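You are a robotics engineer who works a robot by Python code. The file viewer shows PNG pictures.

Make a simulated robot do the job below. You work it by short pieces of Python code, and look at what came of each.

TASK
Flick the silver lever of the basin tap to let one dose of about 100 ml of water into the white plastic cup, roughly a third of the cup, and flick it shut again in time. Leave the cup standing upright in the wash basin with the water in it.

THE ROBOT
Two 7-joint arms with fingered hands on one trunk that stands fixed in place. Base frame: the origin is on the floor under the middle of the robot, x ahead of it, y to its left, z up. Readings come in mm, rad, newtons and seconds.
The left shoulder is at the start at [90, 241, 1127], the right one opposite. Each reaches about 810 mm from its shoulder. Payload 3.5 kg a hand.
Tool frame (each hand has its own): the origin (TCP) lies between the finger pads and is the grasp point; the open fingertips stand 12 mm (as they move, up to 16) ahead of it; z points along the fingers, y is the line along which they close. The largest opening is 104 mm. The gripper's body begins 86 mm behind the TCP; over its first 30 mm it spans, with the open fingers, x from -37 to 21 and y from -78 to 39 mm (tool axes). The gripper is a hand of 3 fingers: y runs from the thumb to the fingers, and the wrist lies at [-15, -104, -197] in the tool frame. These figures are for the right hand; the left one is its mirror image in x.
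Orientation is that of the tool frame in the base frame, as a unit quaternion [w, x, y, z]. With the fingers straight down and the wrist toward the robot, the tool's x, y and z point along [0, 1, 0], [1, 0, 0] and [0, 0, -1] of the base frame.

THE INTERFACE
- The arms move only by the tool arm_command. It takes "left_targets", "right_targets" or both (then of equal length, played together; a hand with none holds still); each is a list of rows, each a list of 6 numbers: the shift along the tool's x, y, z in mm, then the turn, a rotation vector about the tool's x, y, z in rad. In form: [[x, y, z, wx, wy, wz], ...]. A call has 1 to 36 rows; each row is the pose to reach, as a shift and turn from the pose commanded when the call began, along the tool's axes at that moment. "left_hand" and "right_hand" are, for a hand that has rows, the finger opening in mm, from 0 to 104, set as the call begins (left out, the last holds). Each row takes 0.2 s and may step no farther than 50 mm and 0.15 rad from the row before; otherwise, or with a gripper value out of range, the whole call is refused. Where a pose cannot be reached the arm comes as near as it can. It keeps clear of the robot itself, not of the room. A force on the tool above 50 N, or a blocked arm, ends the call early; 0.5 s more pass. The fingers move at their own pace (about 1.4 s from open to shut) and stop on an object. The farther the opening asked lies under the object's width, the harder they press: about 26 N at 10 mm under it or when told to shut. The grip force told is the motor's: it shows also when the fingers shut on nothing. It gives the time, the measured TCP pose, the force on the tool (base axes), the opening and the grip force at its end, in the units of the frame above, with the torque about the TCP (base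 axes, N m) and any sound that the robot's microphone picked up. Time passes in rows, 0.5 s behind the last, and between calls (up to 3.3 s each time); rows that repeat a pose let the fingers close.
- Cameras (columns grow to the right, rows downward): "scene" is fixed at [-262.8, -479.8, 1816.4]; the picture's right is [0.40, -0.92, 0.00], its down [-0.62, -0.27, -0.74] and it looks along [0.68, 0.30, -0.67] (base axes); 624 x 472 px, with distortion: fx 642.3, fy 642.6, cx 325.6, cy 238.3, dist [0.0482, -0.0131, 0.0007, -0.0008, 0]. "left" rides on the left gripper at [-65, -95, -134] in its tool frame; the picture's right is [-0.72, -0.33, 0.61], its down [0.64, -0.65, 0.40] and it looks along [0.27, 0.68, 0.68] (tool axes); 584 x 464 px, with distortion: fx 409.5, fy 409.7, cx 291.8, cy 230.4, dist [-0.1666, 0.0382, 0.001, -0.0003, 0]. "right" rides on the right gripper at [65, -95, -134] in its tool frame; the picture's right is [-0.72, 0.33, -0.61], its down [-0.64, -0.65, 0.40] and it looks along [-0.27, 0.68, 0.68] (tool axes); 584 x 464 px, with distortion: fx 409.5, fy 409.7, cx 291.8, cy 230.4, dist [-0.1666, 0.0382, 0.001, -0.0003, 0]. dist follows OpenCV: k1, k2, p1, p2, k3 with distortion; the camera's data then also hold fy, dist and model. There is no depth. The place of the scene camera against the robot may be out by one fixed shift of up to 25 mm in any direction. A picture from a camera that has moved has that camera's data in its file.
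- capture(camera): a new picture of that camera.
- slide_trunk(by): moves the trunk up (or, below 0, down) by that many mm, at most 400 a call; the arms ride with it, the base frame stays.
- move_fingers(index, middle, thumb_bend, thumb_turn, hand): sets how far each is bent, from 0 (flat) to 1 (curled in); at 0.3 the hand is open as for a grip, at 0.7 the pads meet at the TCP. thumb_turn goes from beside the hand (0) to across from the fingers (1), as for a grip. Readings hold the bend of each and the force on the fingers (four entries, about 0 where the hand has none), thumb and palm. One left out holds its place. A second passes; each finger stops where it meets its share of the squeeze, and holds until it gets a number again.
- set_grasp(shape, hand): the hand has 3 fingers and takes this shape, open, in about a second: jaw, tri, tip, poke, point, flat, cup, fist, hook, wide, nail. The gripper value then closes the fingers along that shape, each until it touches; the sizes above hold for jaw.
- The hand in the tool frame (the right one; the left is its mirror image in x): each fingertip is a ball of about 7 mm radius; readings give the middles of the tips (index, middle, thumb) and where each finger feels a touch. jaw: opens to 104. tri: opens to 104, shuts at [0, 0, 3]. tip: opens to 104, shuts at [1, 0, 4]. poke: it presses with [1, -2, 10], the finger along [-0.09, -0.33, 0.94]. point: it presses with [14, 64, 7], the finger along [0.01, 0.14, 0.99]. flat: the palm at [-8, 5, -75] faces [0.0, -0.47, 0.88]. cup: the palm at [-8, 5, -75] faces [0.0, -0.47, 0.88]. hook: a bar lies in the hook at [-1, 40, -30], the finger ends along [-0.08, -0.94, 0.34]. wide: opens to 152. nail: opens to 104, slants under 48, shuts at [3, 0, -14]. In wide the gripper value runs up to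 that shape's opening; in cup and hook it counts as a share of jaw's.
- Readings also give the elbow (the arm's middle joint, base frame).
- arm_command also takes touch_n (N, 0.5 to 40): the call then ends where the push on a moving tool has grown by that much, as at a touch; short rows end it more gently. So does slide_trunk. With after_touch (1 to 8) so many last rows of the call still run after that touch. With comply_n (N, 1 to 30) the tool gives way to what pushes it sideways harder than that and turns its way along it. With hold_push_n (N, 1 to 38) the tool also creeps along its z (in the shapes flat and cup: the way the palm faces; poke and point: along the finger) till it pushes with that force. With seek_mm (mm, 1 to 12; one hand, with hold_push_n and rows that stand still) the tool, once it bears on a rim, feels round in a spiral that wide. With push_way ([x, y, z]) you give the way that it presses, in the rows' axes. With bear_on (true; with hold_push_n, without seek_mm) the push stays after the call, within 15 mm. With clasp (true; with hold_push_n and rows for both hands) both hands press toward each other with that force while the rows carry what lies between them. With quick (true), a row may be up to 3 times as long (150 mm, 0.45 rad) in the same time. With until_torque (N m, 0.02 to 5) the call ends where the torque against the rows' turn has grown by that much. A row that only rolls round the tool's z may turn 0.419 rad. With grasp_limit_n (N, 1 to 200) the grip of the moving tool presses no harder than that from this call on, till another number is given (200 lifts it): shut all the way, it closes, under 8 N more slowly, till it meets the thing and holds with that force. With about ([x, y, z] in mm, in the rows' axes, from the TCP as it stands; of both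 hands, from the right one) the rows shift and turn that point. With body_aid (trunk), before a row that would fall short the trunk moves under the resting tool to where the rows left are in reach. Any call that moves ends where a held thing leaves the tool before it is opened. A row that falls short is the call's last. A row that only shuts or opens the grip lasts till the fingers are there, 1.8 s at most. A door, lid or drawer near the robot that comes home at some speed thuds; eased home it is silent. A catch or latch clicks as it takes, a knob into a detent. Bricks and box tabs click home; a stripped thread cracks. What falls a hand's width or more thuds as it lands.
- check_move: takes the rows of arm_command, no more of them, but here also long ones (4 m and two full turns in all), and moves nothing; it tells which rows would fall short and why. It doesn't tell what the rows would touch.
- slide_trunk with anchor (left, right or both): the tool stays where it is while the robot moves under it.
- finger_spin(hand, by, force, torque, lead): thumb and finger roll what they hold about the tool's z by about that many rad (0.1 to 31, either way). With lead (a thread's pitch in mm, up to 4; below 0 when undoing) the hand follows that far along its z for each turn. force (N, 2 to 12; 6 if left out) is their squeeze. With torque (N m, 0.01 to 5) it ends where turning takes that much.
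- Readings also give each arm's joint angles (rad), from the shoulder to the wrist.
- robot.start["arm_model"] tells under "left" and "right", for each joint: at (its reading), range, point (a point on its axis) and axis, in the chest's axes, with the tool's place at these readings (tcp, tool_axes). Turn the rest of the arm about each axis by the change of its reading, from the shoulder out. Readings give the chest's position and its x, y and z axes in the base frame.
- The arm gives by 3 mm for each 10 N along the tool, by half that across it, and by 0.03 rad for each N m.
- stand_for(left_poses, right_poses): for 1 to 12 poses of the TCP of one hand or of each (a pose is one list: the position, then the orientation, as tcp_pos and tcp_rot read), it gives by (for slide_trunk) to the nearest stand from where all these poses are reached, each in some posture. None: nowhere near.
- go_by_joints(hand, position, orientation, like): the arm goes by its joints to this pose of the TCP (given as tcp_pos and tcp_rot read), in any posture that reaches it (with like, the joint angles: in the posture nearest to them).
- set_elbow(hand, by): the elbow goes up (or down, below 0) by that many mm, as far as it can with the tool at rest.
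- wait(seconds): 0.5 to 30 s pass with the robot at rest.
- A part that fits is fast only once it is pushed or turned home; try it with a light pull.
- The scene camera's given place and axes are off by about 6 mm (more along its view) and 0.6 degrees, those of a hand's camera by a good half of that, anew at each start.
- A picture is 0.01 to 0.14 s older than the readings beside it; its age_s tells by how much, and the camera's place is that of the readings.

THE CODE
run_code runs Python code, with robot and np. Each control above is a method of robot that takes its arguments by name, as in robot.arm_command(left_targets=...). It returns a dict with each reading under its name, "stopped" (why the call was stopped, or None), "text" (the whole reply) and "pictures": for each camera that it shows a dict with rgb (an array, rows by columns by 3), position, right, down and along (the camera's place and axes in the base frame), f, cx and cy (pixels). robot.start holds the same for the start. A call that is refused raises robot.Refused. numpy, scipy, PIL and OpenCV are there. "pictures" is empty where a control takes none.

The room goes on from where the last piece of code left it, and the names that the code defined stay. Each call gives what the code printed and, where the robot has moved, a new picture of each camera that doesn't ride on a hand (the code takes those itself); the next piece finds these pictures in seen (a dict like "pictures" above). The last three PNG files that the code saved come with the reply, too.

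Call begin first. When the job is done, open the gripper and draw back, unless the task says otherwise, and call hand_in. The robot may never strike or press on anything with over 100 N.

Request:
begin()

```text
The code runs in /workdir/runs/start0.
t: 0.0
left_tcp_pos: [472.1, -16.2, 1246.1]
left_tcp_rot: [0.0, 0.707, 0.707, 0.0]
left_ft_force: [1.0, 0.1, 1.0]
left_torque: [0.02, -0.02, 0.0]
left_finger_gap: 103.7
left_grip_force: 0.1
left_shape: jaw
left_bend: [0.3, 0.3, 0.3, 0.97]
left_finger forces: [0.0, 0.1, 0.0, 0.0, 0.1, 0.1]
left_fingertips: [[-5.3, 57.7, 2.7], [11.5, 59.2, 4.2], [-0.2, -59.2, 1.5]]
left_joint angles: [2.361, 0.087, -1.203, 1.374, -1.7, 1.915, -1.887]
left_elbow: [331.1, 237.6, 1305.7]
right_tcp_pos: [395.7, -399.8, 1142.5]
right_tcp_rot: [0.001, 0.707, 0.707, 0.0]
right_ft_force: [-0.5, 0.1, 0.0]
right_torque: [-0.01, 0.01, -0.01]
right_finger_gap: 104.0
right_grip_force: 0.1
right_shape: jaw
right_bend: [0.3, 0.3, 0.3, 0.97]
right_finger forces: [0.0, 0.1, 0.0, 0.0, 0.1, 0.0]
right_fingertips: [[6.1, 57.6, 3.0], [-10.2, 59.5, 4.8], [0.5, -58.6, 1.0]]
right_joint angles: [0.398, 1.66, 0.569, 2.087, 1.7, -1.637, 0.564]
right_elbow: [104.2, -539.9, 1173.0]
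trunk travel left (down, up): [-225.0, 529.0]
chest position: [70.6, 0.8, 1131.9]
chest axes: [[0.9807, 0.0, -0.1953], [0.0, 1.0, 0.0], [0.1953, 0.0, 0.9807]]
at 0 s; pictures: scene
```

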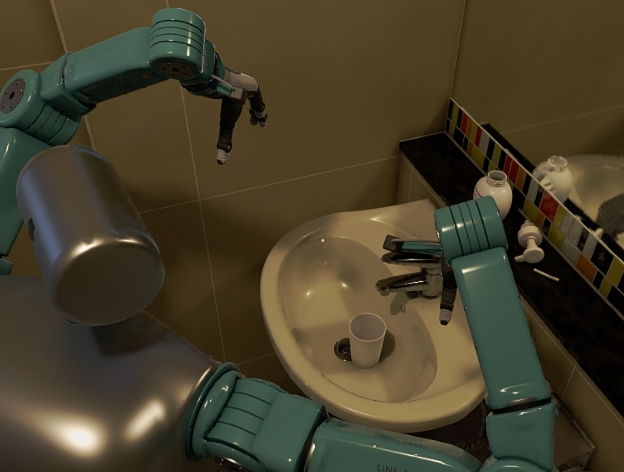

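```python
from PIL import Image
import cv2, json
def save(p,name,scale=1,box=None):
    im=Image.fromarray(p['rgb'])
    if box: im=im.crop(box)
    if scale!=1: im=im.resize((int(im.width*scale),int(im.height*scale)),Image.LANCZOS)
    im.save(name)
print(robot.start.keys())
print(robot.start['arm_model'])
s=robot.start['pictures']['scene']
print({k:v for k,v in s.items() if k!='rgb'})
save(s,'s.png',4,(250,170,560,440))
l=robot.capture(camera='left'); r=robot.capture(camera='right')
print(l['text'])
save(l['pictures']['left'],'l.png',1.5); save(r['pictures']['right'],'r.png',1.5)
print({k:v for k,v in r['pictures']['right'].items() if k!='rgb'})
```

```text
dict_keys(['stopped', 'text', 't', 'left_tcp_pos', 'left_tcp_rot', 'left_ft_force', 'left_torque', 'left_finger_gap', 'left_grip_force', 'left_shape', 'left_bend', 'left_finger forces', 'left_fingertips', 'left_joint angles', 'left_elbow', 'right_tcp_pos', 'right_tcp_rot', 'right_ft_force', 'right_torque', 'right_finger_gap', 'right_grip_force', 'right_shape', 'right_bend', 'right_finger forces', 'right_fingertips', 'right_joint angles', 'right_elbow', 'trunk travel left (down, up)', 'chest position', 'chest axes', 'pictures', 'arm_model'])
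{'left': {'at': [2.36108, 0.08709, -1.20306, 1.37305, -1.6996, 1.91515, -1.88722], 'range': [[-1.15192, 2.96706], [-0.40143, 2.56563], [-2.56563, 2.56563], [0.03491, 2.51327], [-2.86234, 2.86234], [-2.00713, 2.00713], [-3.00197, 3.00197]], 'point': [[20.0, 173.5, 0.0], [20.0, 240.5, 0.0], [83.4, 248.4, 64.0], [225.7, 240.0, 222.4], [241.5, 168.1, 280.1], [230.8, -1.3, 364.1], [271.8, -1.3, 327.5]], 'axis': [[0.0, -1.0, 0.0], [-0.7105, 0.0, 0.7037], [-0.701, -0.087, -0.7078], [0.685, -0.3582, -0.6344], [0.0568, 0.8944, -0.4436], [0.6324, 0.3116, 0.7092], [-0.7464, 0.0001, 0.6655]], 'slides': [False, False, False, False, False, False, False], 'tcp': [371.8, -16.4, 191.1], 'tool_axes': [[-0.0003, 1.0, -0.0004], [0.9807, 0.0003, 0.1956], [0.1956, -0.0003, -0.9807]]}, 'right': {'at': [0.39706, 1.65894, 0.5681, 2.08794, 1.70047, -1.63642, 0.56392], 'range': [[-1.15192, 2.96706], [-0.40143, 2.56563], [-2.56563, 2.56563], [0.03491, 2.51327], [-2.86234, 2.86234], [-2.00713, 2.00713], [-3.00197, 3.00197]], 'point': [[20.0, -173.5, 0.0], [20.0, -240.5, 0.0], [16.9, -330.7, 7.3], [26.1, -539.6, 48.1], [79.0, -516.3, 121.7], [176.0, -415.2, 249.1], [217.0, -415.2, 212.4]], 'axis': [[0.0, -1.0, 0.0], [-0.9222, 0.0, -0.3867], [-0.0341, -0.9961, 0.0812], [-0.8209, 0.0742, 0.5662], [0.5124, 0.5336, 0.6729], [0.3562, -0.845, 0.3989], [0.7462, 0.0003, -0.6658]], 'slides': [False, False, False, False, False, False, False], 'tcp': [316.9, -400.1, 76.0], 'tool_axes': [[-0.0005, 1.0, -0.0001], [0.9808, 0.0005, 0.1952], [0.1952, 0.0, -0.9808]]}}
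{'position': array([-262.8, -479.8, 1816.4]), 'right': array([ 0.4   , -0.9165,  0.    ]), 'down': array([-0.6163, -0.269 , -0.7402]), 'along': array([ 0.6784,  0.2961, -0.6724]), 'f': 642.3, 'cx': 325.6, 'cy': 238.3, 'fy': 642.6, 'dist': array([ 0.0482, -0.0131,  0.0007, -0.0008,  0.    ]), 'model': 'radial', 'age_s': 0.086}
taken
{'position': array([ 302. , -335.3, 1277.8]), 'right': array([ 0.3274, -0.719 ,  0.6131]), 'down': array([-0.6521, -0.6414, -0.4041]), 'along': array([ 0.6839, -0.2675, -0.6789]), 'f': 409.5, 'cx': 291.8, 'cy': 230.4, 'fy': 409.7, 'dist': array([-0.1666,  0.0382,  0.001 , -0.0003,  0.    ]), 'model': 'radial', 'age_s': 0.083}
at 0 s; pictures: s.png, l.png, r.png
```

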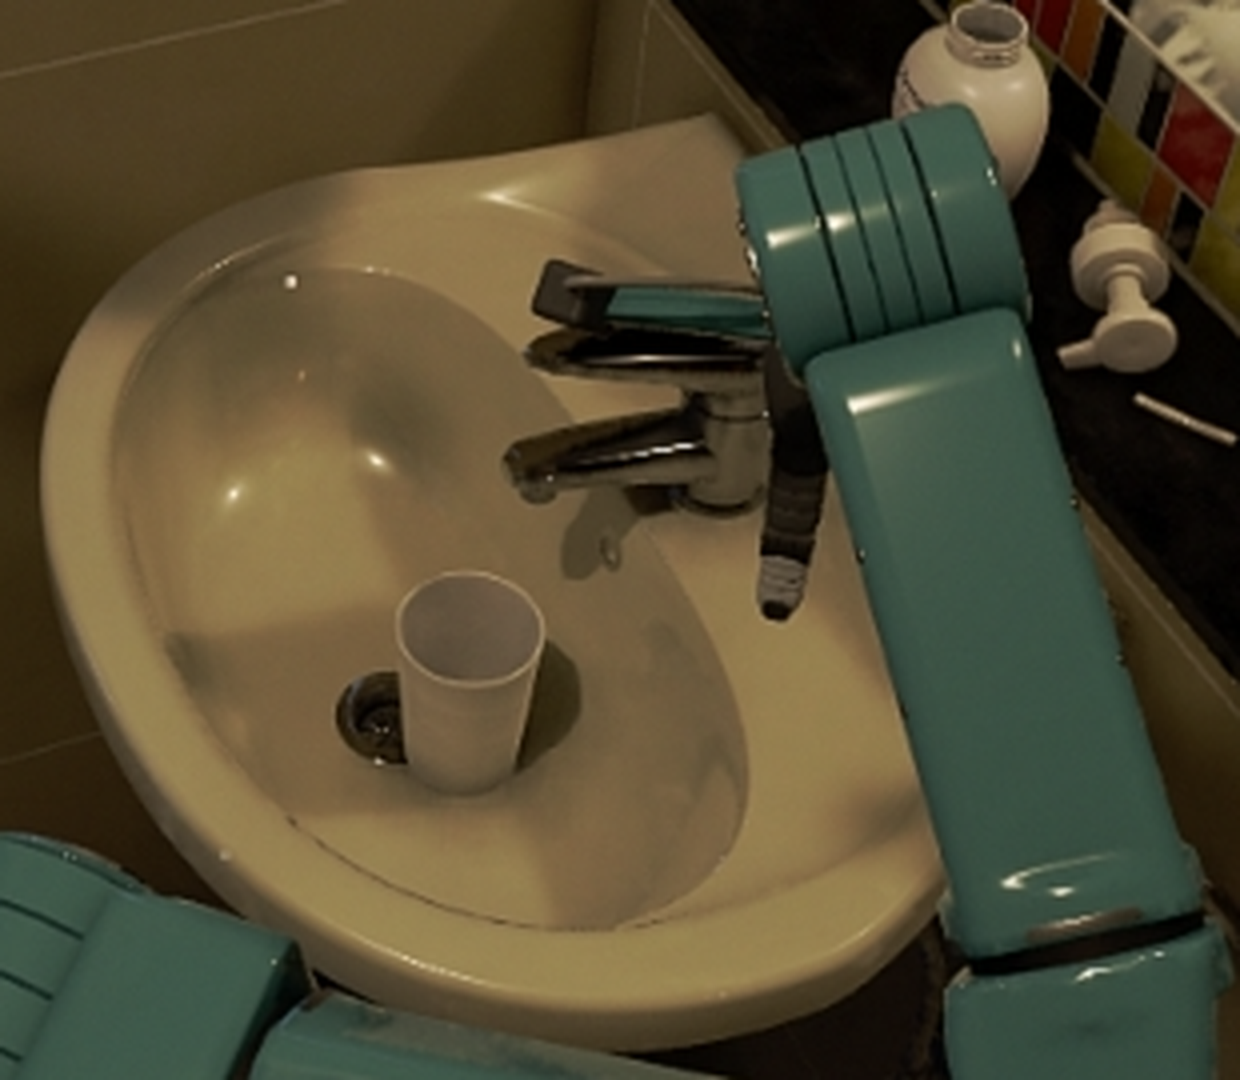

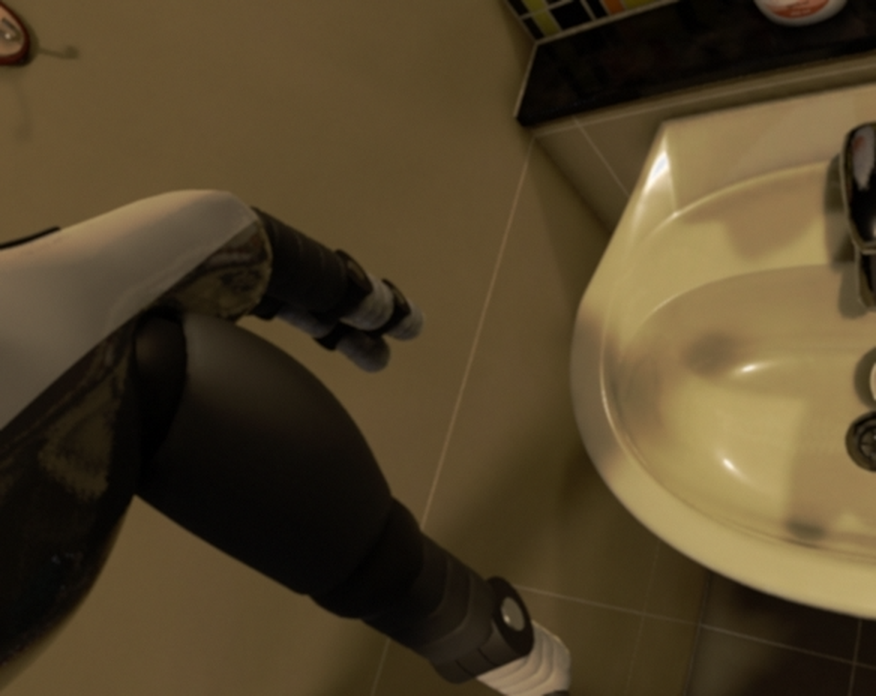

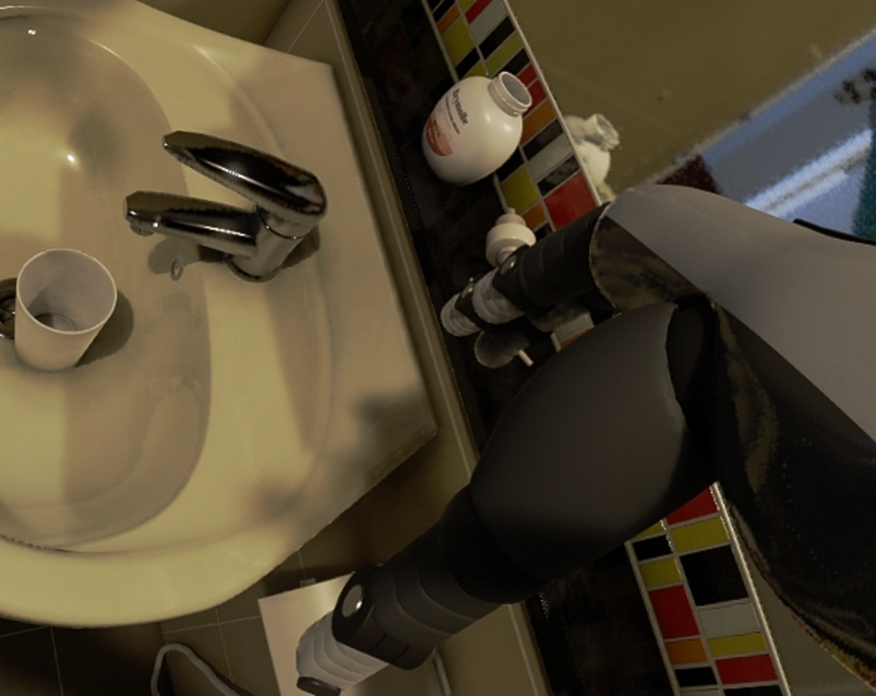

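```python
from scipy.spatial.transform import Rotation as Rot
np.set_printoptions(precision=3,suppress=True)
def Kof(p): return np.array([[p['f'],0,p['cx']],[0,p.get('fy',p['f']),p['cy']],[0,0,1.]])
def Rc(p):
    M=np.array([p['right'],p['down'],p['along']]); u,_,vt=np.linalg.svd(M); return u@vt
def ray(p,uv):
    x=cv2.undistortPointsIter(np.array([[uv]],float),Kof(p),np.array(p['dist'],float),None,None,(3,50,1e-9))[0,0]
    d=Rc(p).T@np.array([x[0],x[1],1]); return np.array(p['position'],float),d/np.linalg.norm(d)
def proj(p,X):
    X=np.atleast_2d(np.array(X,float)); c=(X-p['position'])@Rc(p).T
    uv,_=cv2.projectPoints(c,np.zeros(3),np.zeros(3),Kof(p),np.array(p['dist'],float)); return uv[:,0]
def tri(obs):
    A=np.zeros((3,3));b=np.zeros(3);rs=[ray(p,uv) for p,uv in obs]
    for o,d in rs:
        M=np.eye(3)-np.outer(d,d);A+=M;b+=M@o
    X=np.linalg.solve(A,b)
    return X,np.array([np.linalg.norm(np.cross(X-o,d)) for o,d in rs])
def onz(p,uv,z):
    o,d=ray(p,uv); return o+d*(z-o[2])/d[2]
def q2R(q): return Rot.from_quat([q[1],q[2],q[3],q[0]]).as_matrix()
def R2q(R):
    q=Rot.from_matrix(R).as_quat(); return [q[3],q[0],q[1],q[2]]
S0=s; R0=r['pictures']['right']; L0=l['pictures']['left']
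def sc(x,y): return (250+x/4-0.375,170+y/4-0.375)
def hc(x,y): return (x/1.5-0.17,y/1.5-0.17)
for n,a,b in [('levertip',sc(528,355),hc(166,142)),('aerator',sc(538,492),hc(141,229)),('cuprim',sc(471,629),hc(67,293)),('bottle',sc(988,22),hc(512,90)),('base',sc(720,490),hc(258,258)),('corner',sc(712,115),hc(332,66))]:
    print(n,tri([(S0,a),(R0,b)]))
print(tri([(S0,sc(712,115)),(R0,hc(332,66)),(L0,hc(665,124))]))
save(R0,'r.png',4,(0,60,260,280))
```

```text
levertip (array([ 598.303, -221.397,  954.912]), array([1.326, 1.326]))
aerator (array([ 600.639, -232.026,  858.987]), array([0.372, 0.372]))
cuprim (array([ 542.319, -220.348,  810.204]), array([0.193, 0.193]))
bottle (array([ 800.676, -377.876, 1063.541]), array([2.928, 2.928]))
base (array([ 702.312, -308.424,  798.588]), array([5.581, 5.581]))
corner (array([ 824.668, -244.322,  943.569]), array([2.258, 2.258]))
(array([ 867.102, -235.911,  913.845]), array([4.224, 3.033, 1.261]))
at 0 s; pictures: r.png
```

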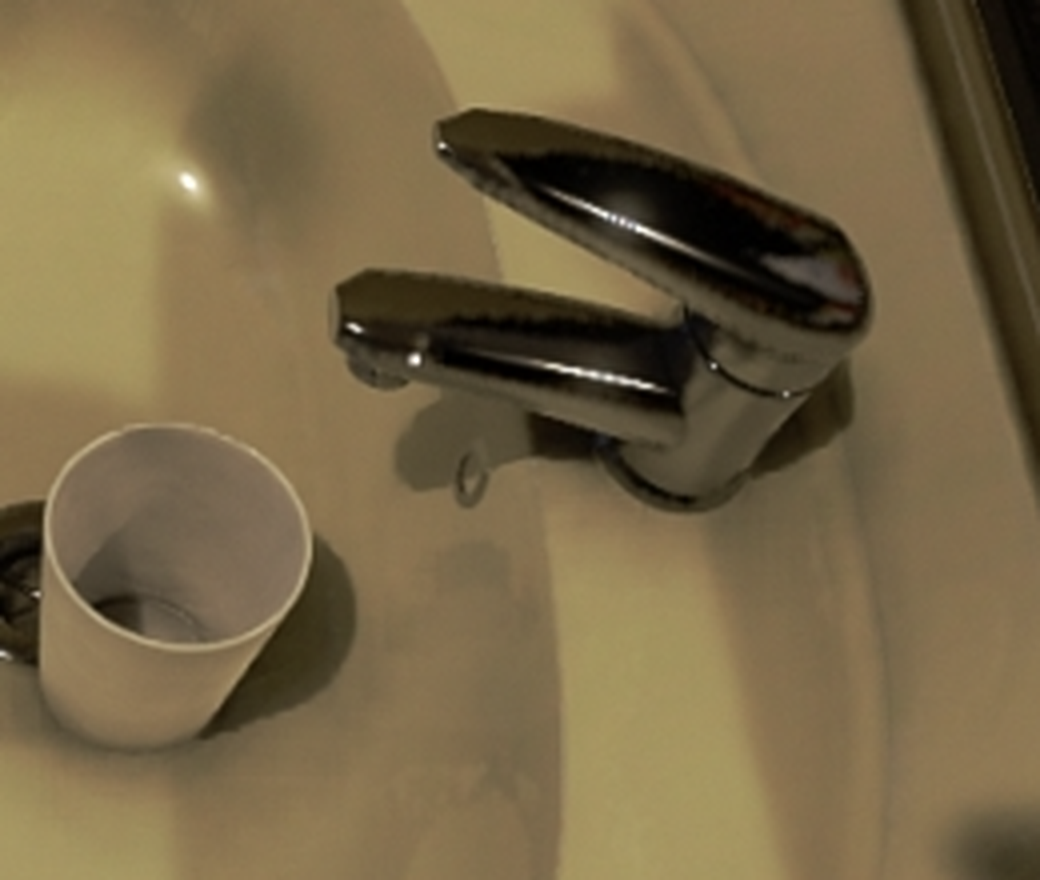

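```python
save(S0,'s.png',2)
print('ledge corner',tri([(S0,(400,143)),(L0,hc(517,117))]))
print('ledge back corner',tri([(S0,(445,131)),(L0,hc(537,42))]))
print('basin corner',tri([(S0,sc(712,115)),(L0,hc(665,124))]))
print('basin corner',tri([(R0,hc(332,66)),(L0,hc(665,124))]))
print('drain',tri([(S0,sc(380,718)),(L0,hc(872,441))]))
print({k:v for k,v in L0.items() if k!='rgb'})
```

```text
ledge corner (array([ 980.727, -130.07 ,  964.452]), array([4.691, 4.691]))
ledge back corner (array([1066.488, -214.152,  967.783]), array([4.05, 4.05]))
basin corner (array([ 872.656, -236.979,  907.33 ]), array([2.162, 2.162]))
basin corner (array([ 865.084, -234.709,  917.822]), array([0.347, 0.347]))
drain (array([ 547.578, -176.387,  713.431]), array([5.729, 5.729]))
{'position': array([ 376.5,  -81.9, 1379.1]), 'right': array([-0.324, -0.72 , -0.614]), 'down': array([-0.653,  0.639, -0.405]), 'along': array([ 0.684,  0.27 , -0.678]), 'f': 409.5, 'cx': 291.8, 'cy': 230.4, 'fy': 409.7, 'dist': array([-0.167,  0.038,  0.001, -0.   ,  0.   ]), 'model': 'radial', 'age_s': 0.081}
at 0 s; pictures: s.png
```

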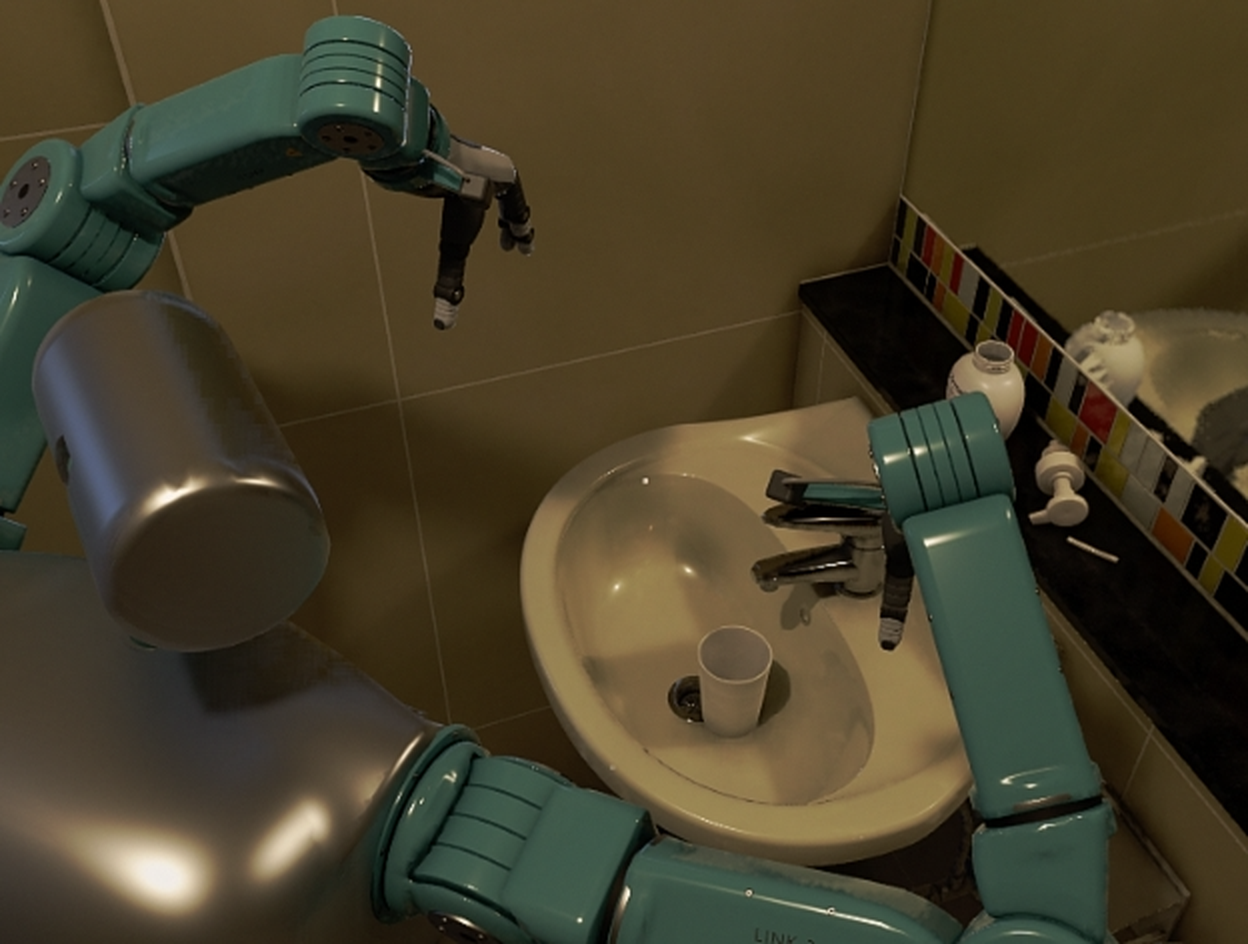

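```python
st={'last':robot.start}
def upd(o):
    if 'left_tcp_pos' in o: st['last']=o
    return o
def pose(h):
    o=st['last']; return np.array(o[h+'_tcp_pos'],float),q2R(o[h+'_tcp_rot'])
def mkrows(h,P,R=None,step=25,rstep=0.1,n=None,frm=None):
    p0,R0_=frm if frm is not None else pose(h)
    if R is None: R=R0_
    d=R0_.T@(np.array(P,float)-p0); w=Rot.from_matrix(R0_.T@R).as_rotvec()
    if n is None: n=max(1,int(np.ceil(max(np.linalg.norm(d)/step,np.linalg.norm(w)/rstep))))
    return [list(map(float,np.r_[d*(i+1)/n,w*(i+1)/n])) for i in range(n)]
def brief(o,h):
    print('t',o['t'],'stopped',o['stopped'],h,'pos',o[h+'_tcp_pos'],'rot',o[h+'_tcp_rot'],'F',o[h+'_ft_force'],'gap',o[h+'_finger_gap'],'elbow',o[h+'_elbow'],'q',o[h+'_joint angles'])
def move(h,P,R=None,step=25,rstep=0.1,n=None,pr=True,**kw):
    rows=mkrows(h,P,R,step,rstep,n)
    o=upd(robot.arm_command(**{h+'_targets':rows},**kw))
    if pr: brief(o,h)
    return o
def chk(h,P,R=None):
    o=robot.check_move(**{h+'_targets':mkrows(h,P,R,step=40,rstep=0.14)}); print(o['text']); return o
def cap(c): return robot.capture(camera=c)['pictures'][c]
Rdown=np.array([[0,1,0],[1,0,0],[0,0,-1.]]).T
def Rz(a): return Rot.from_euler('z',a,degrees=True).as_matrix()
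chk('left',[470,-60,1170],Rz(-45)@Rdown)
```

```text
every row is in reach
left fingertips at the last pose, as now bent (base frame): [[507.0, -105.0, 1167.0], [520.0, -94.0, 1166.0], [428.0, -19.0, 1168.0]]
at 0 s; pictures: scene
```

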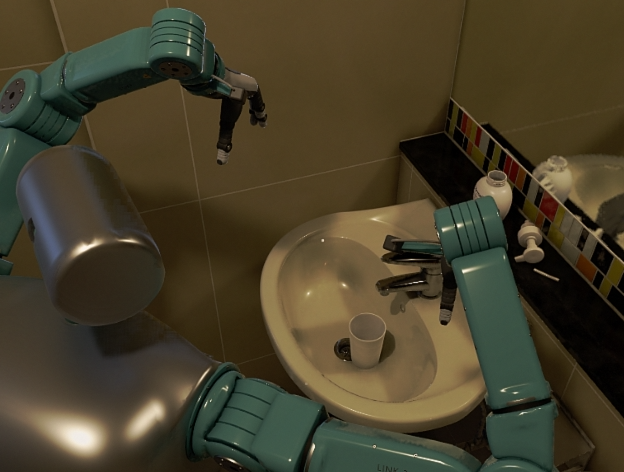

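```python
move('left',[470,-60,1170],Rz(-45)@Rdown)
L1=cap('left'); save(L1,'l.png',2)
```

```text
t 2.1 stopped None left pos [470.4, -59.8, 1169.9] rot [0.0, 0.924, 0.383, 0.003] F [0.0, 0.2, -0.6] gap 103.7 elbow [367.9, 274.5, 1248.1] q [2.138, 0.197, -1.211, 1.566, -1.595, 1.477, -2.478]
at 2 s; pictures: scene, l.png
```

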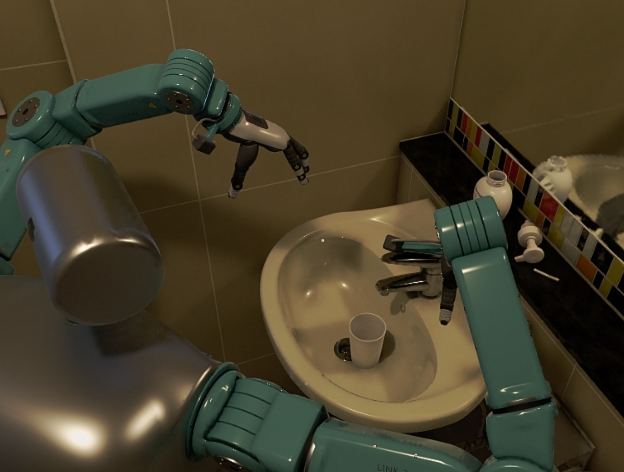

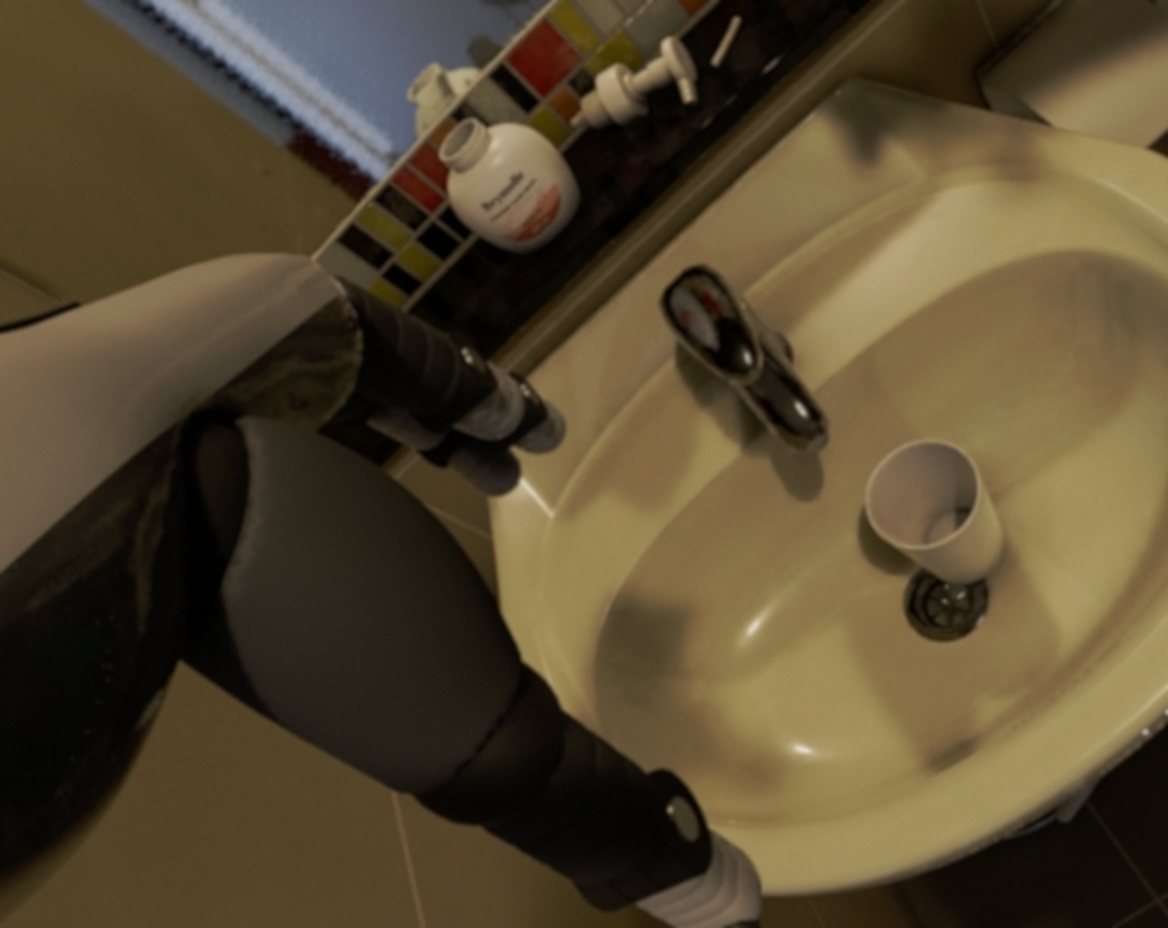

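```python
def h2(x,y): return (x/2-0.25,y/2-0.25)
def r4(x,y): return (x/4-0.375,60+y/4-0.375)
for n,a,b,c in [('cuprim',h2(923,495),r4(178,537),sc(471,629)),('levertip',h2(744,380),r4(440,135),sc(528,355)),('spouttip',h2(815,437),r4(337,312),sc(510,465)),('bottle',h2(464,141),hc(512,90),sc(988,22)),('stick',h2(736,19),None,sc(1233,439))]:
    if b is not None: print(n,tri([(L1,a),(R0,b)]),tri([(L1,a),(R0,b),(S0,c)]))
save(L1,'l.png',4,(310,110,540,330))
```

```text
cuprim (array([ 534.559, -223.777,  830.033]), array([1.343, 1.343])) (array([ 535.066, -223.979,  824.779]), array([3.262, 1.649, 3.47 ]))
levertip (array([ 581.961, -227.114,  978.303]), array([2.607, 2.607])) (array([ 581.705, -227.491,  975.553]), array([4.479, 1.406, 3.881]))
spouttip (array([ 572.28 , -225.861,  910.675]), array([1.986, 1.986])) (array([ 572.338, -226.014,  907.687]), array([3.579, 1.122, 3.165]))
bottle (array([ 782.524, -374.154, 1075.14 ]), array([1.902, 1.902])) (array([ 788.347, -378.231, 1071.701]), array([2.326, 3.96 , 3.39 ]))
at 2 s; pictures: l.png
```

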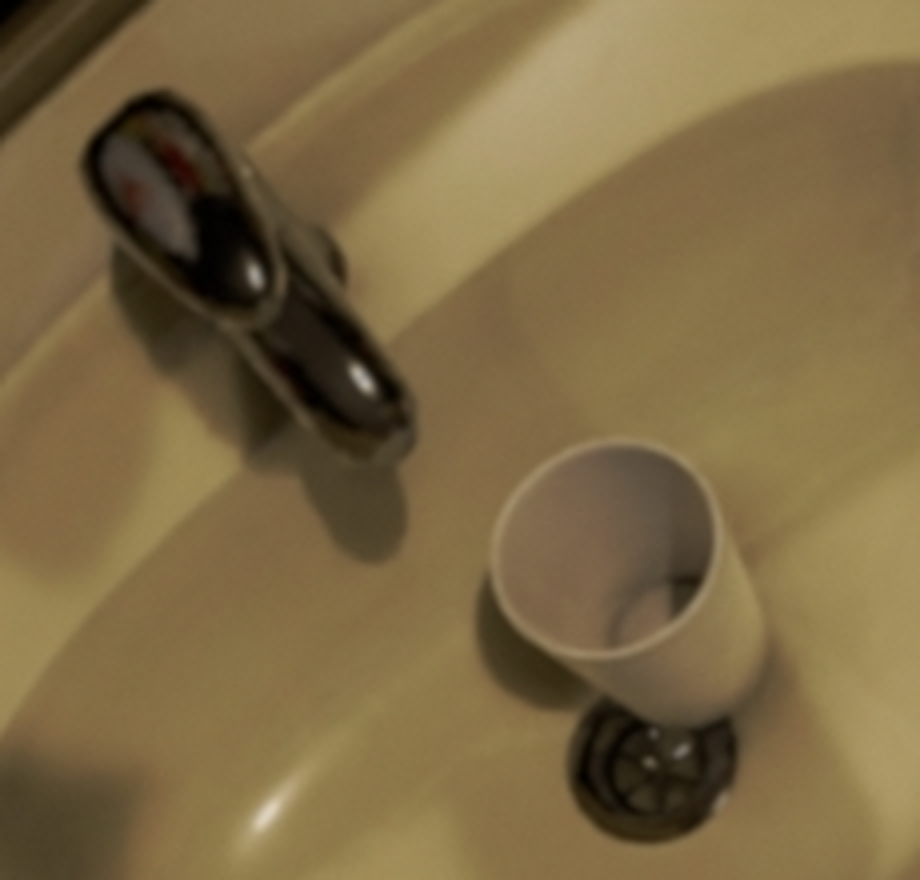

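```python
def Ry(a): return Rot.from_euler('y',a,degrees=True).as_matrix()
def Rx(a): return Rot.from_euler('x',a,degrees=True).as_matrix()
CAM={'right':dict(R0,position=np.array([65,-95,-134.]),right=np.array([-0.72,0.33,-0.61]),down=np.array([-0.64,-0.65,0.40]),along=np.array([-0.27,0.68,0.68])),
     'left':dict(L0,position=np.array([-65,-95,-134.]),right=np.array([-0.72,-0.33,0.61]),down=np.array([0.64,-0.65,0.40]),along=np.array([0.27,0.68,0.68]))}
def viewpose(h,R,T,uv,d):
    o,dr=ray(CAM[h],uv); P=np.array(T,float)-R@(o+dr*d); C=P+R@o
    print('TCP',P,'cam',C,'dir',R@dr,'wrist',P+R@np.array([-15 if h=='right' else 15,-104,-197]),'thumb',P+R@np.array([0,-60,2]),'fing',P+R@np.array([0,60,2]))
    return P
U=np.array([1,-1,0])/2**.5; V=np.array([1,1,0])/2**.5; Z=np.array([0,0,1.])
def uvz(X): X=np.array(X,float); return np.array([X@U,X@V,X[...,2]]).T
def xyz(u,v,z): return u*U+v*V+z*Z
Ra=Rz(35)@Ry(-25)@Rdown
P=viewpose('right',Ra,[585,-235,900],(170,170),300)
chk('right',P,Ra)
```

```text
TCP [ 524.044 -373.108  944.834] cam [ 369.844 -401.73  1026.131] dir [ 0.717  0.556 -0.42 ] wrist [ 387.238 -487.212 1079.425] thumb [ 480.192 -403.813  917.665] fing [ 569.281 -341.433  968.379]
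every row is in reach
right fingertips at the last pose, as now bent (base frame): [[565.0, -337.0, 968.0], [576.0, -351.0, 967.0], [481.0, -403.0, 919.0]]
at 2 s; pictures: scene
```

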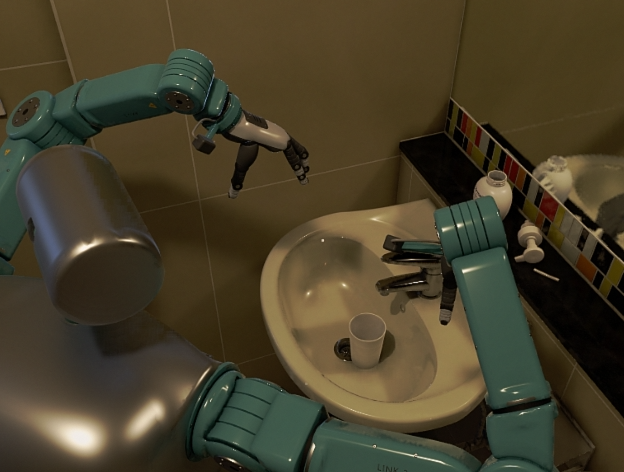

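```python
move('right',[500,-385,1000],Ra)
R1=cap('right'); save(R1,'r.png',2)
```

```text
t 4.2 stopped None right pos [499.8, -383.4, 999.8] rot [0.099, 0.452, 0.866, 0.191] F [-0.6, -0.7, -0.4] gap 104.0 elbow [134.3, -495.9, 971.1] q [0.323, 0.972, 0.424, 1.936, 1.566, -1.258, -0.412]
at 4 s; pictures: scene, r.png
```

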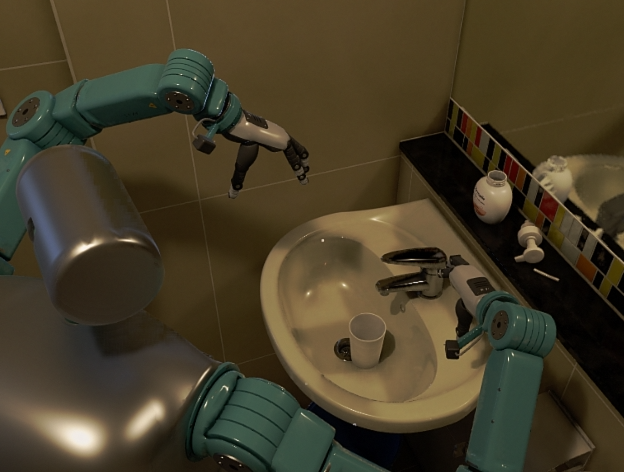

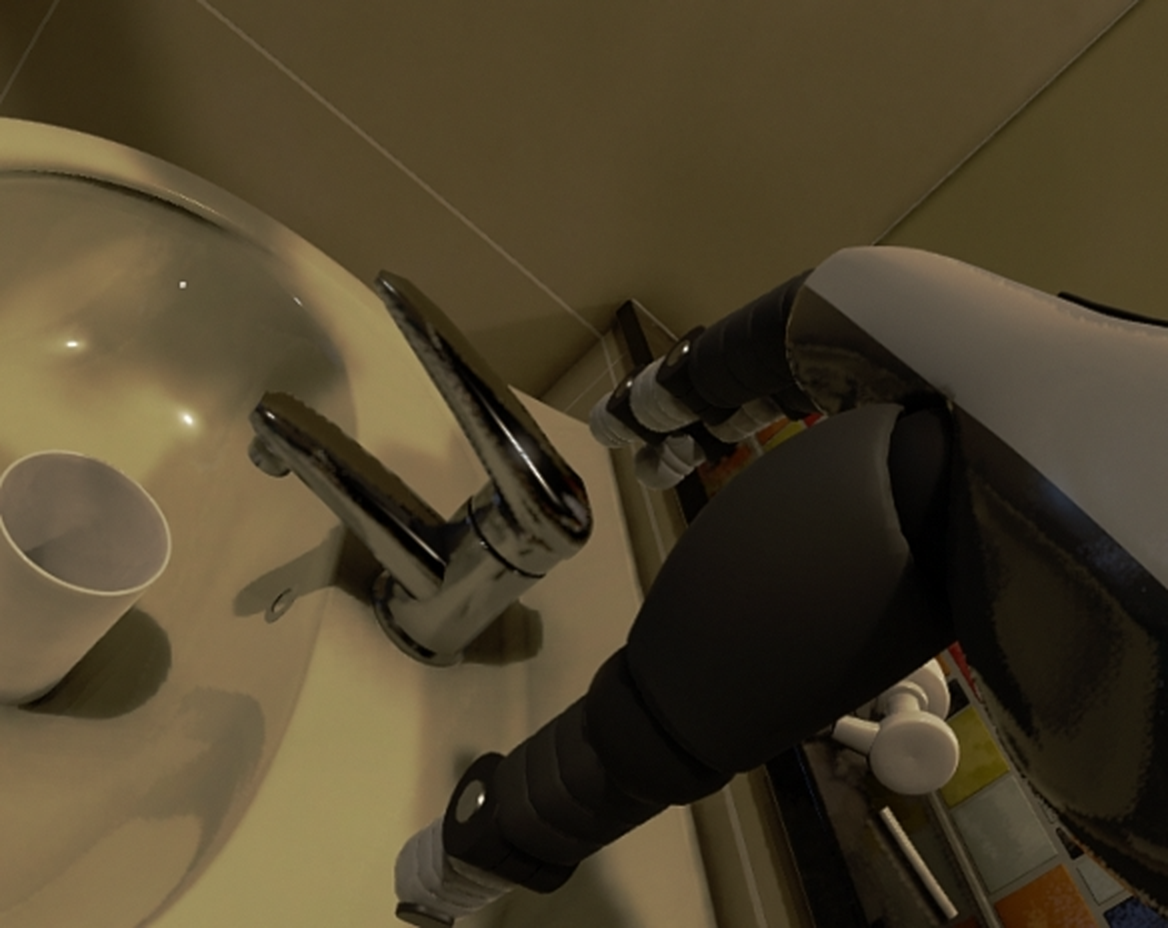

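```python
from PIL import ImageDraw
def virt(p,T,f=1500,w=1000,h=900,up=Z):
    C=np.array(p['position'],float); a=np.array(T,float)-C; a/=np.linalg.norm(a)
    rr=np.cross(a,up); rr/=np.linalg.norm(rr); dd=np.cross(a,rr)
    Rv=np.array([rr,dd,a]); Kn=np.array([[f,0,w/2],[0,f,h/2],[0,0,1.]])
    m1,m2=cv2.initUndistortRectifyMap(Kof(p),np.array(p['dist'],float),Rv@Rc(p).T,Kn,(w,h),cv2.CV_32FC1)
    im=cv2.remap(p['rgb'],m1,m2,cv2.INTER_CUBIC)
    return dict(rgb=im,position=C,right=rr,down=dd,along=a,f=f,fy=f,cx=w/2,cy=h/2,dist=np.zeros(5))
def gam(im,g=0.7): return (255*(im/255.)**g).astype(np.uint8)
def show(p,name,pts=None,g=0.75,grid=100,col=(255,0,0)):
    im=Image.fromarray(gam(p['rgb'],g)); d=ImageDraw.Draw(im)
    if grid:
        for x in range(0,im.width,grid):
            d.line([x,0,x,8],fill=(0,255,255)); d.text((x+2,8),str(x),fill=(0,255,255))
        for y in range(0,im.height,grid):
            d.line([0,y,8,y],fill=(0,255,255)); d.text((10,y),str(y),fill=(0,255,255))
    if pts is not None:
        for u_,v_ in proj(p,pts): d.ellipse([u_-1.2,v_-1.2,u_+1.2,v_+1.2],fill=col)
    im.save(name)
VR1=virt(R1,[590,-240,890],1100); show(VR1,'a.png')
Rb=Rz(50)@Ry(-25)@Rdown
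P=viewpose('right',Rb,[560,-230,860],(150,200),300)
chk('right',[500,-350,960],Rb)
```

```text
TCP [ 541.694 -368.306  927.265] cam [ 400.156 -435.862 1008.561] dir [ 0.533  0.686 -0.495] wrist [ 439.082 -513.93  1061.855] thumb [ 507.283 -409.315  900.095] fing [ 577.191 -326.002  950.809]
every row is in reach
right fingertips at the last pose, as now bent (base frame): [[530.0, -307.0, 983.0], [544.0, -316.0, 983.0], [467.0, -392.0, 934.0]]
at 4 s; pictures: scene, a.png
```

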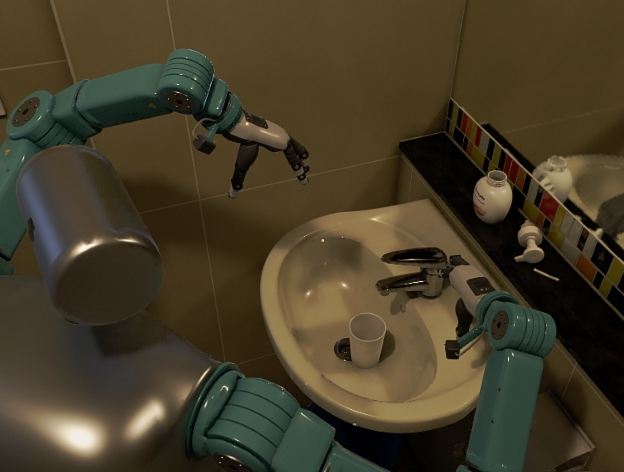

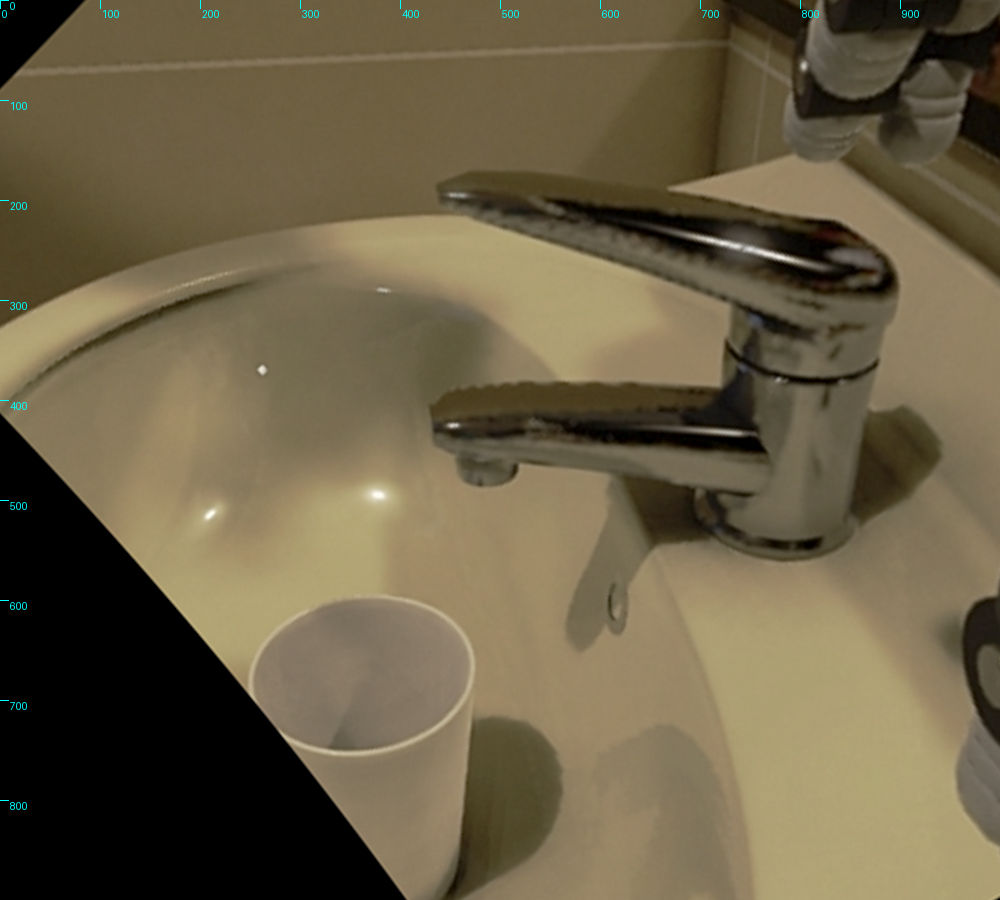

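```python
Rb=Rz(55)@Ry(-10)@Rdown
move('right',[495,-345,960],Rb)
R2=cap('right'); save(R2,'r.png',2)
VR2=virt(R2,[580,-240,860],1100); show(VR2,'a.png')
```

```text
t 5.7 stopped None right pos [495.3, -348.9, 961.5] rot [0.026, 0.298, 0.95, 0.085] F [-0.1, 0.6, 0.1] gap 104.0 elbow [188.0, -498.5, 1002.2] q [0.667, 1.033, -0.028, 1.784, 1.662, -1.457, -0.613]
at 6 s; pictures: scene, r.png, a.png
```

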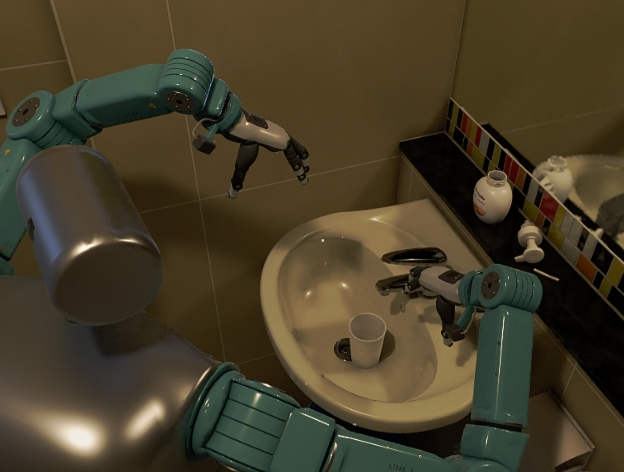

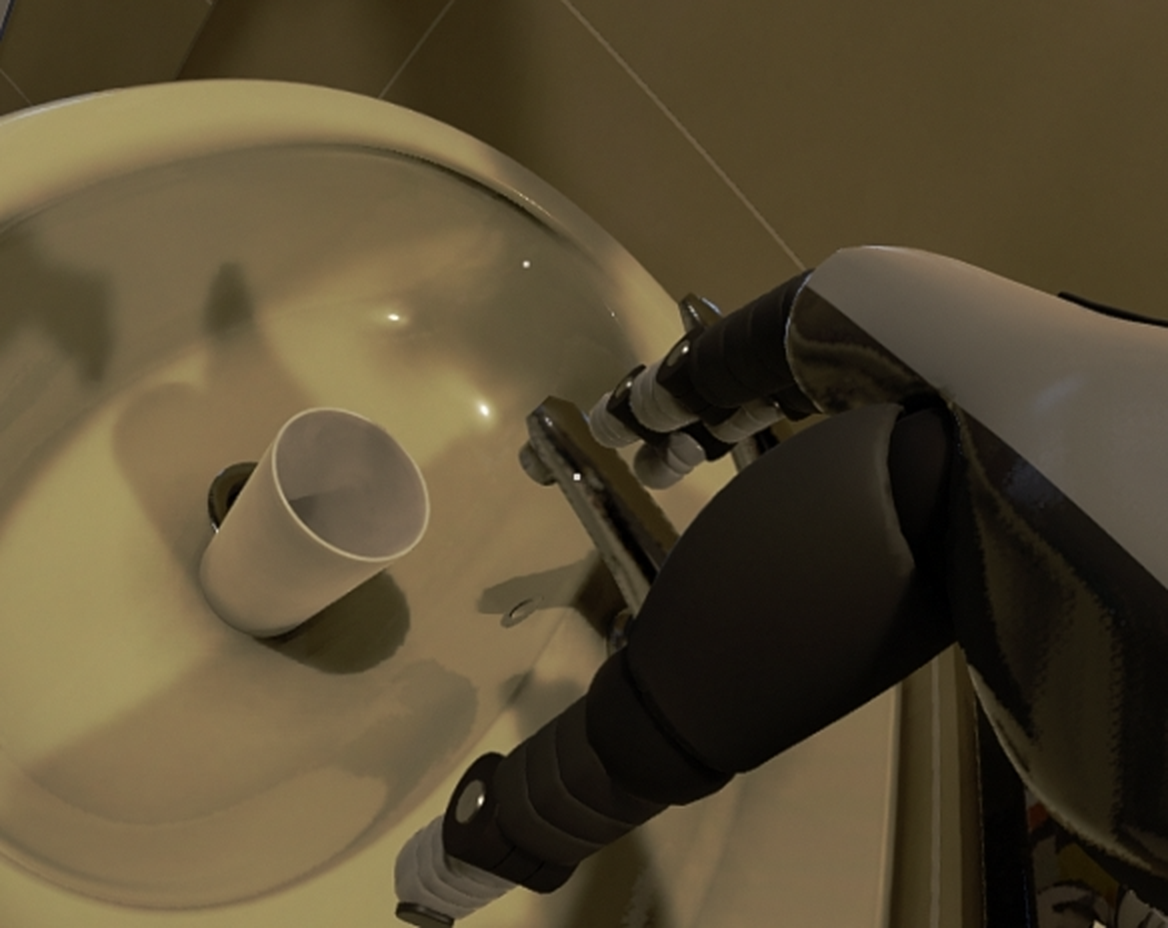

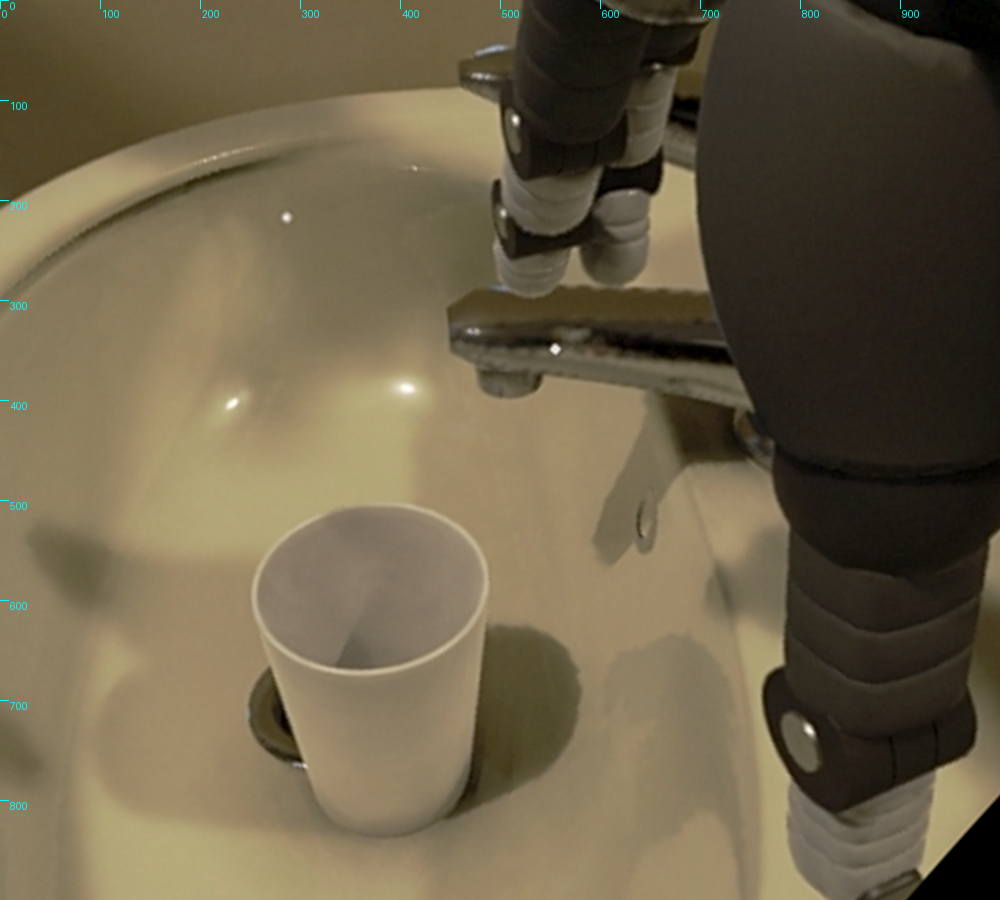

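```python
move('right',[440,-380,1060],Rz(20)@Ry(-15)@Rdown)
Rl=Rz(-55)@Ry(-15)@Rdown
P=viewpose('left',Rl,[580,-235,880],(420,200),330)
chk('left',P,Rl)
Rc_=Rz(-30)@Ry(-15)@Rdown
P2=viewpose('right',Rc_,[580,-235,880],(170,200),330)
chk('right',P2,Rc_)
```

```text
t 7.6 stopped None right pos [440.8, -377.4, 1060.1] rot [0.074, 0.569, 0.811, 0.109] F [0.4, -0.5, -0.6] gap 104.0 elbow [125.7, -523.0, 1021.6] q [0.298, 1.143, 0.597, 2.227, 1.45, -1.478, 0.152]
TCP [560.201 -88.084 980.703] cam [ 434.43   -21.789 1085.549] dir [ 0.441 -0.646 -0.623] wrist [ 485.624   44.575 1144.073] thumb [527.256 -41.034 963.242] fing [ 593.74  -135.982  994.3  ]
every row is in reach
left fingertips at the last pose, as now bent (base frame): [[587.0, -139.0, 993.0], [602.0, -131.0, 992.0], [527.0, -43.0, 963.0]]
TCP [ 432.056 -223.799  978.161] cam [ 355.052 -104.285 1083.007] dir [ 0.682 -0.396 -0.615] wrist [ 293.402 -161.067 1141.531] thumb [ 382.314 -195.08   960.7  ] fing [ 482.696 -253.035  991.758]
right hand would fall short: row 3, 4, 5, 6, 7 (row 3: joint 4 at its end (1 is at the shoulder); short by 17.0 mm and 0.087 rad; the last pose is in reach with the trunk moved by 50.0 mm; with body_aid the robot looks for a place from which the rows are in reach)
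right fingertips at the last pose, as now bent (base frame): [[483.0, -248.0, 989.0], [476.0, -263.0, 988.0], [382.0, -196.0, 960.0]]
at 8 s; pictures: scene
```

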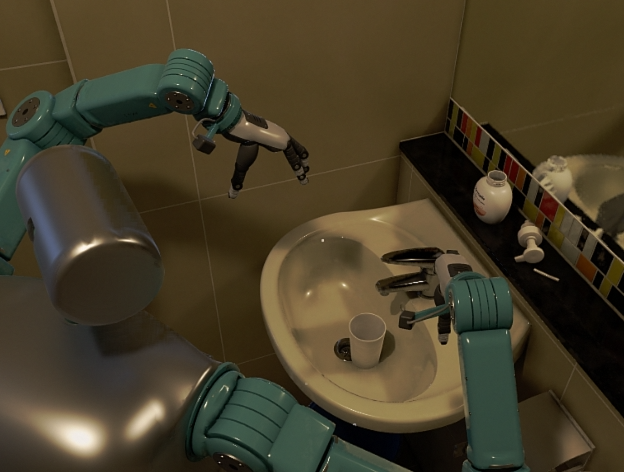

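```python
R3=cap('right')
move('left',[525,-110,1000],Rl)
L2=cap('left'); save(L2,'l.png',2)
VL2=virt(L2,[580,-240,860],1100); show(VL2,'a.png')
VR3=virt(R3,[580,-240,860],1300); show(VR3,'b.png')
```

```text
t 9.8 stopped None left pos [522.3, -111.7, 998.2] rot [0.125, 0.946, 0.298, 0.038] F [0.4, -0.1, -0.2] gap 103.7 elbow [386.4, 293.4, 1115.9] q [1.717, 0.262, -1.401, 1.721, -2.07, 0.944, -2.525]
at 10 s; pictures: scene, l.png, a.png, b.png
```

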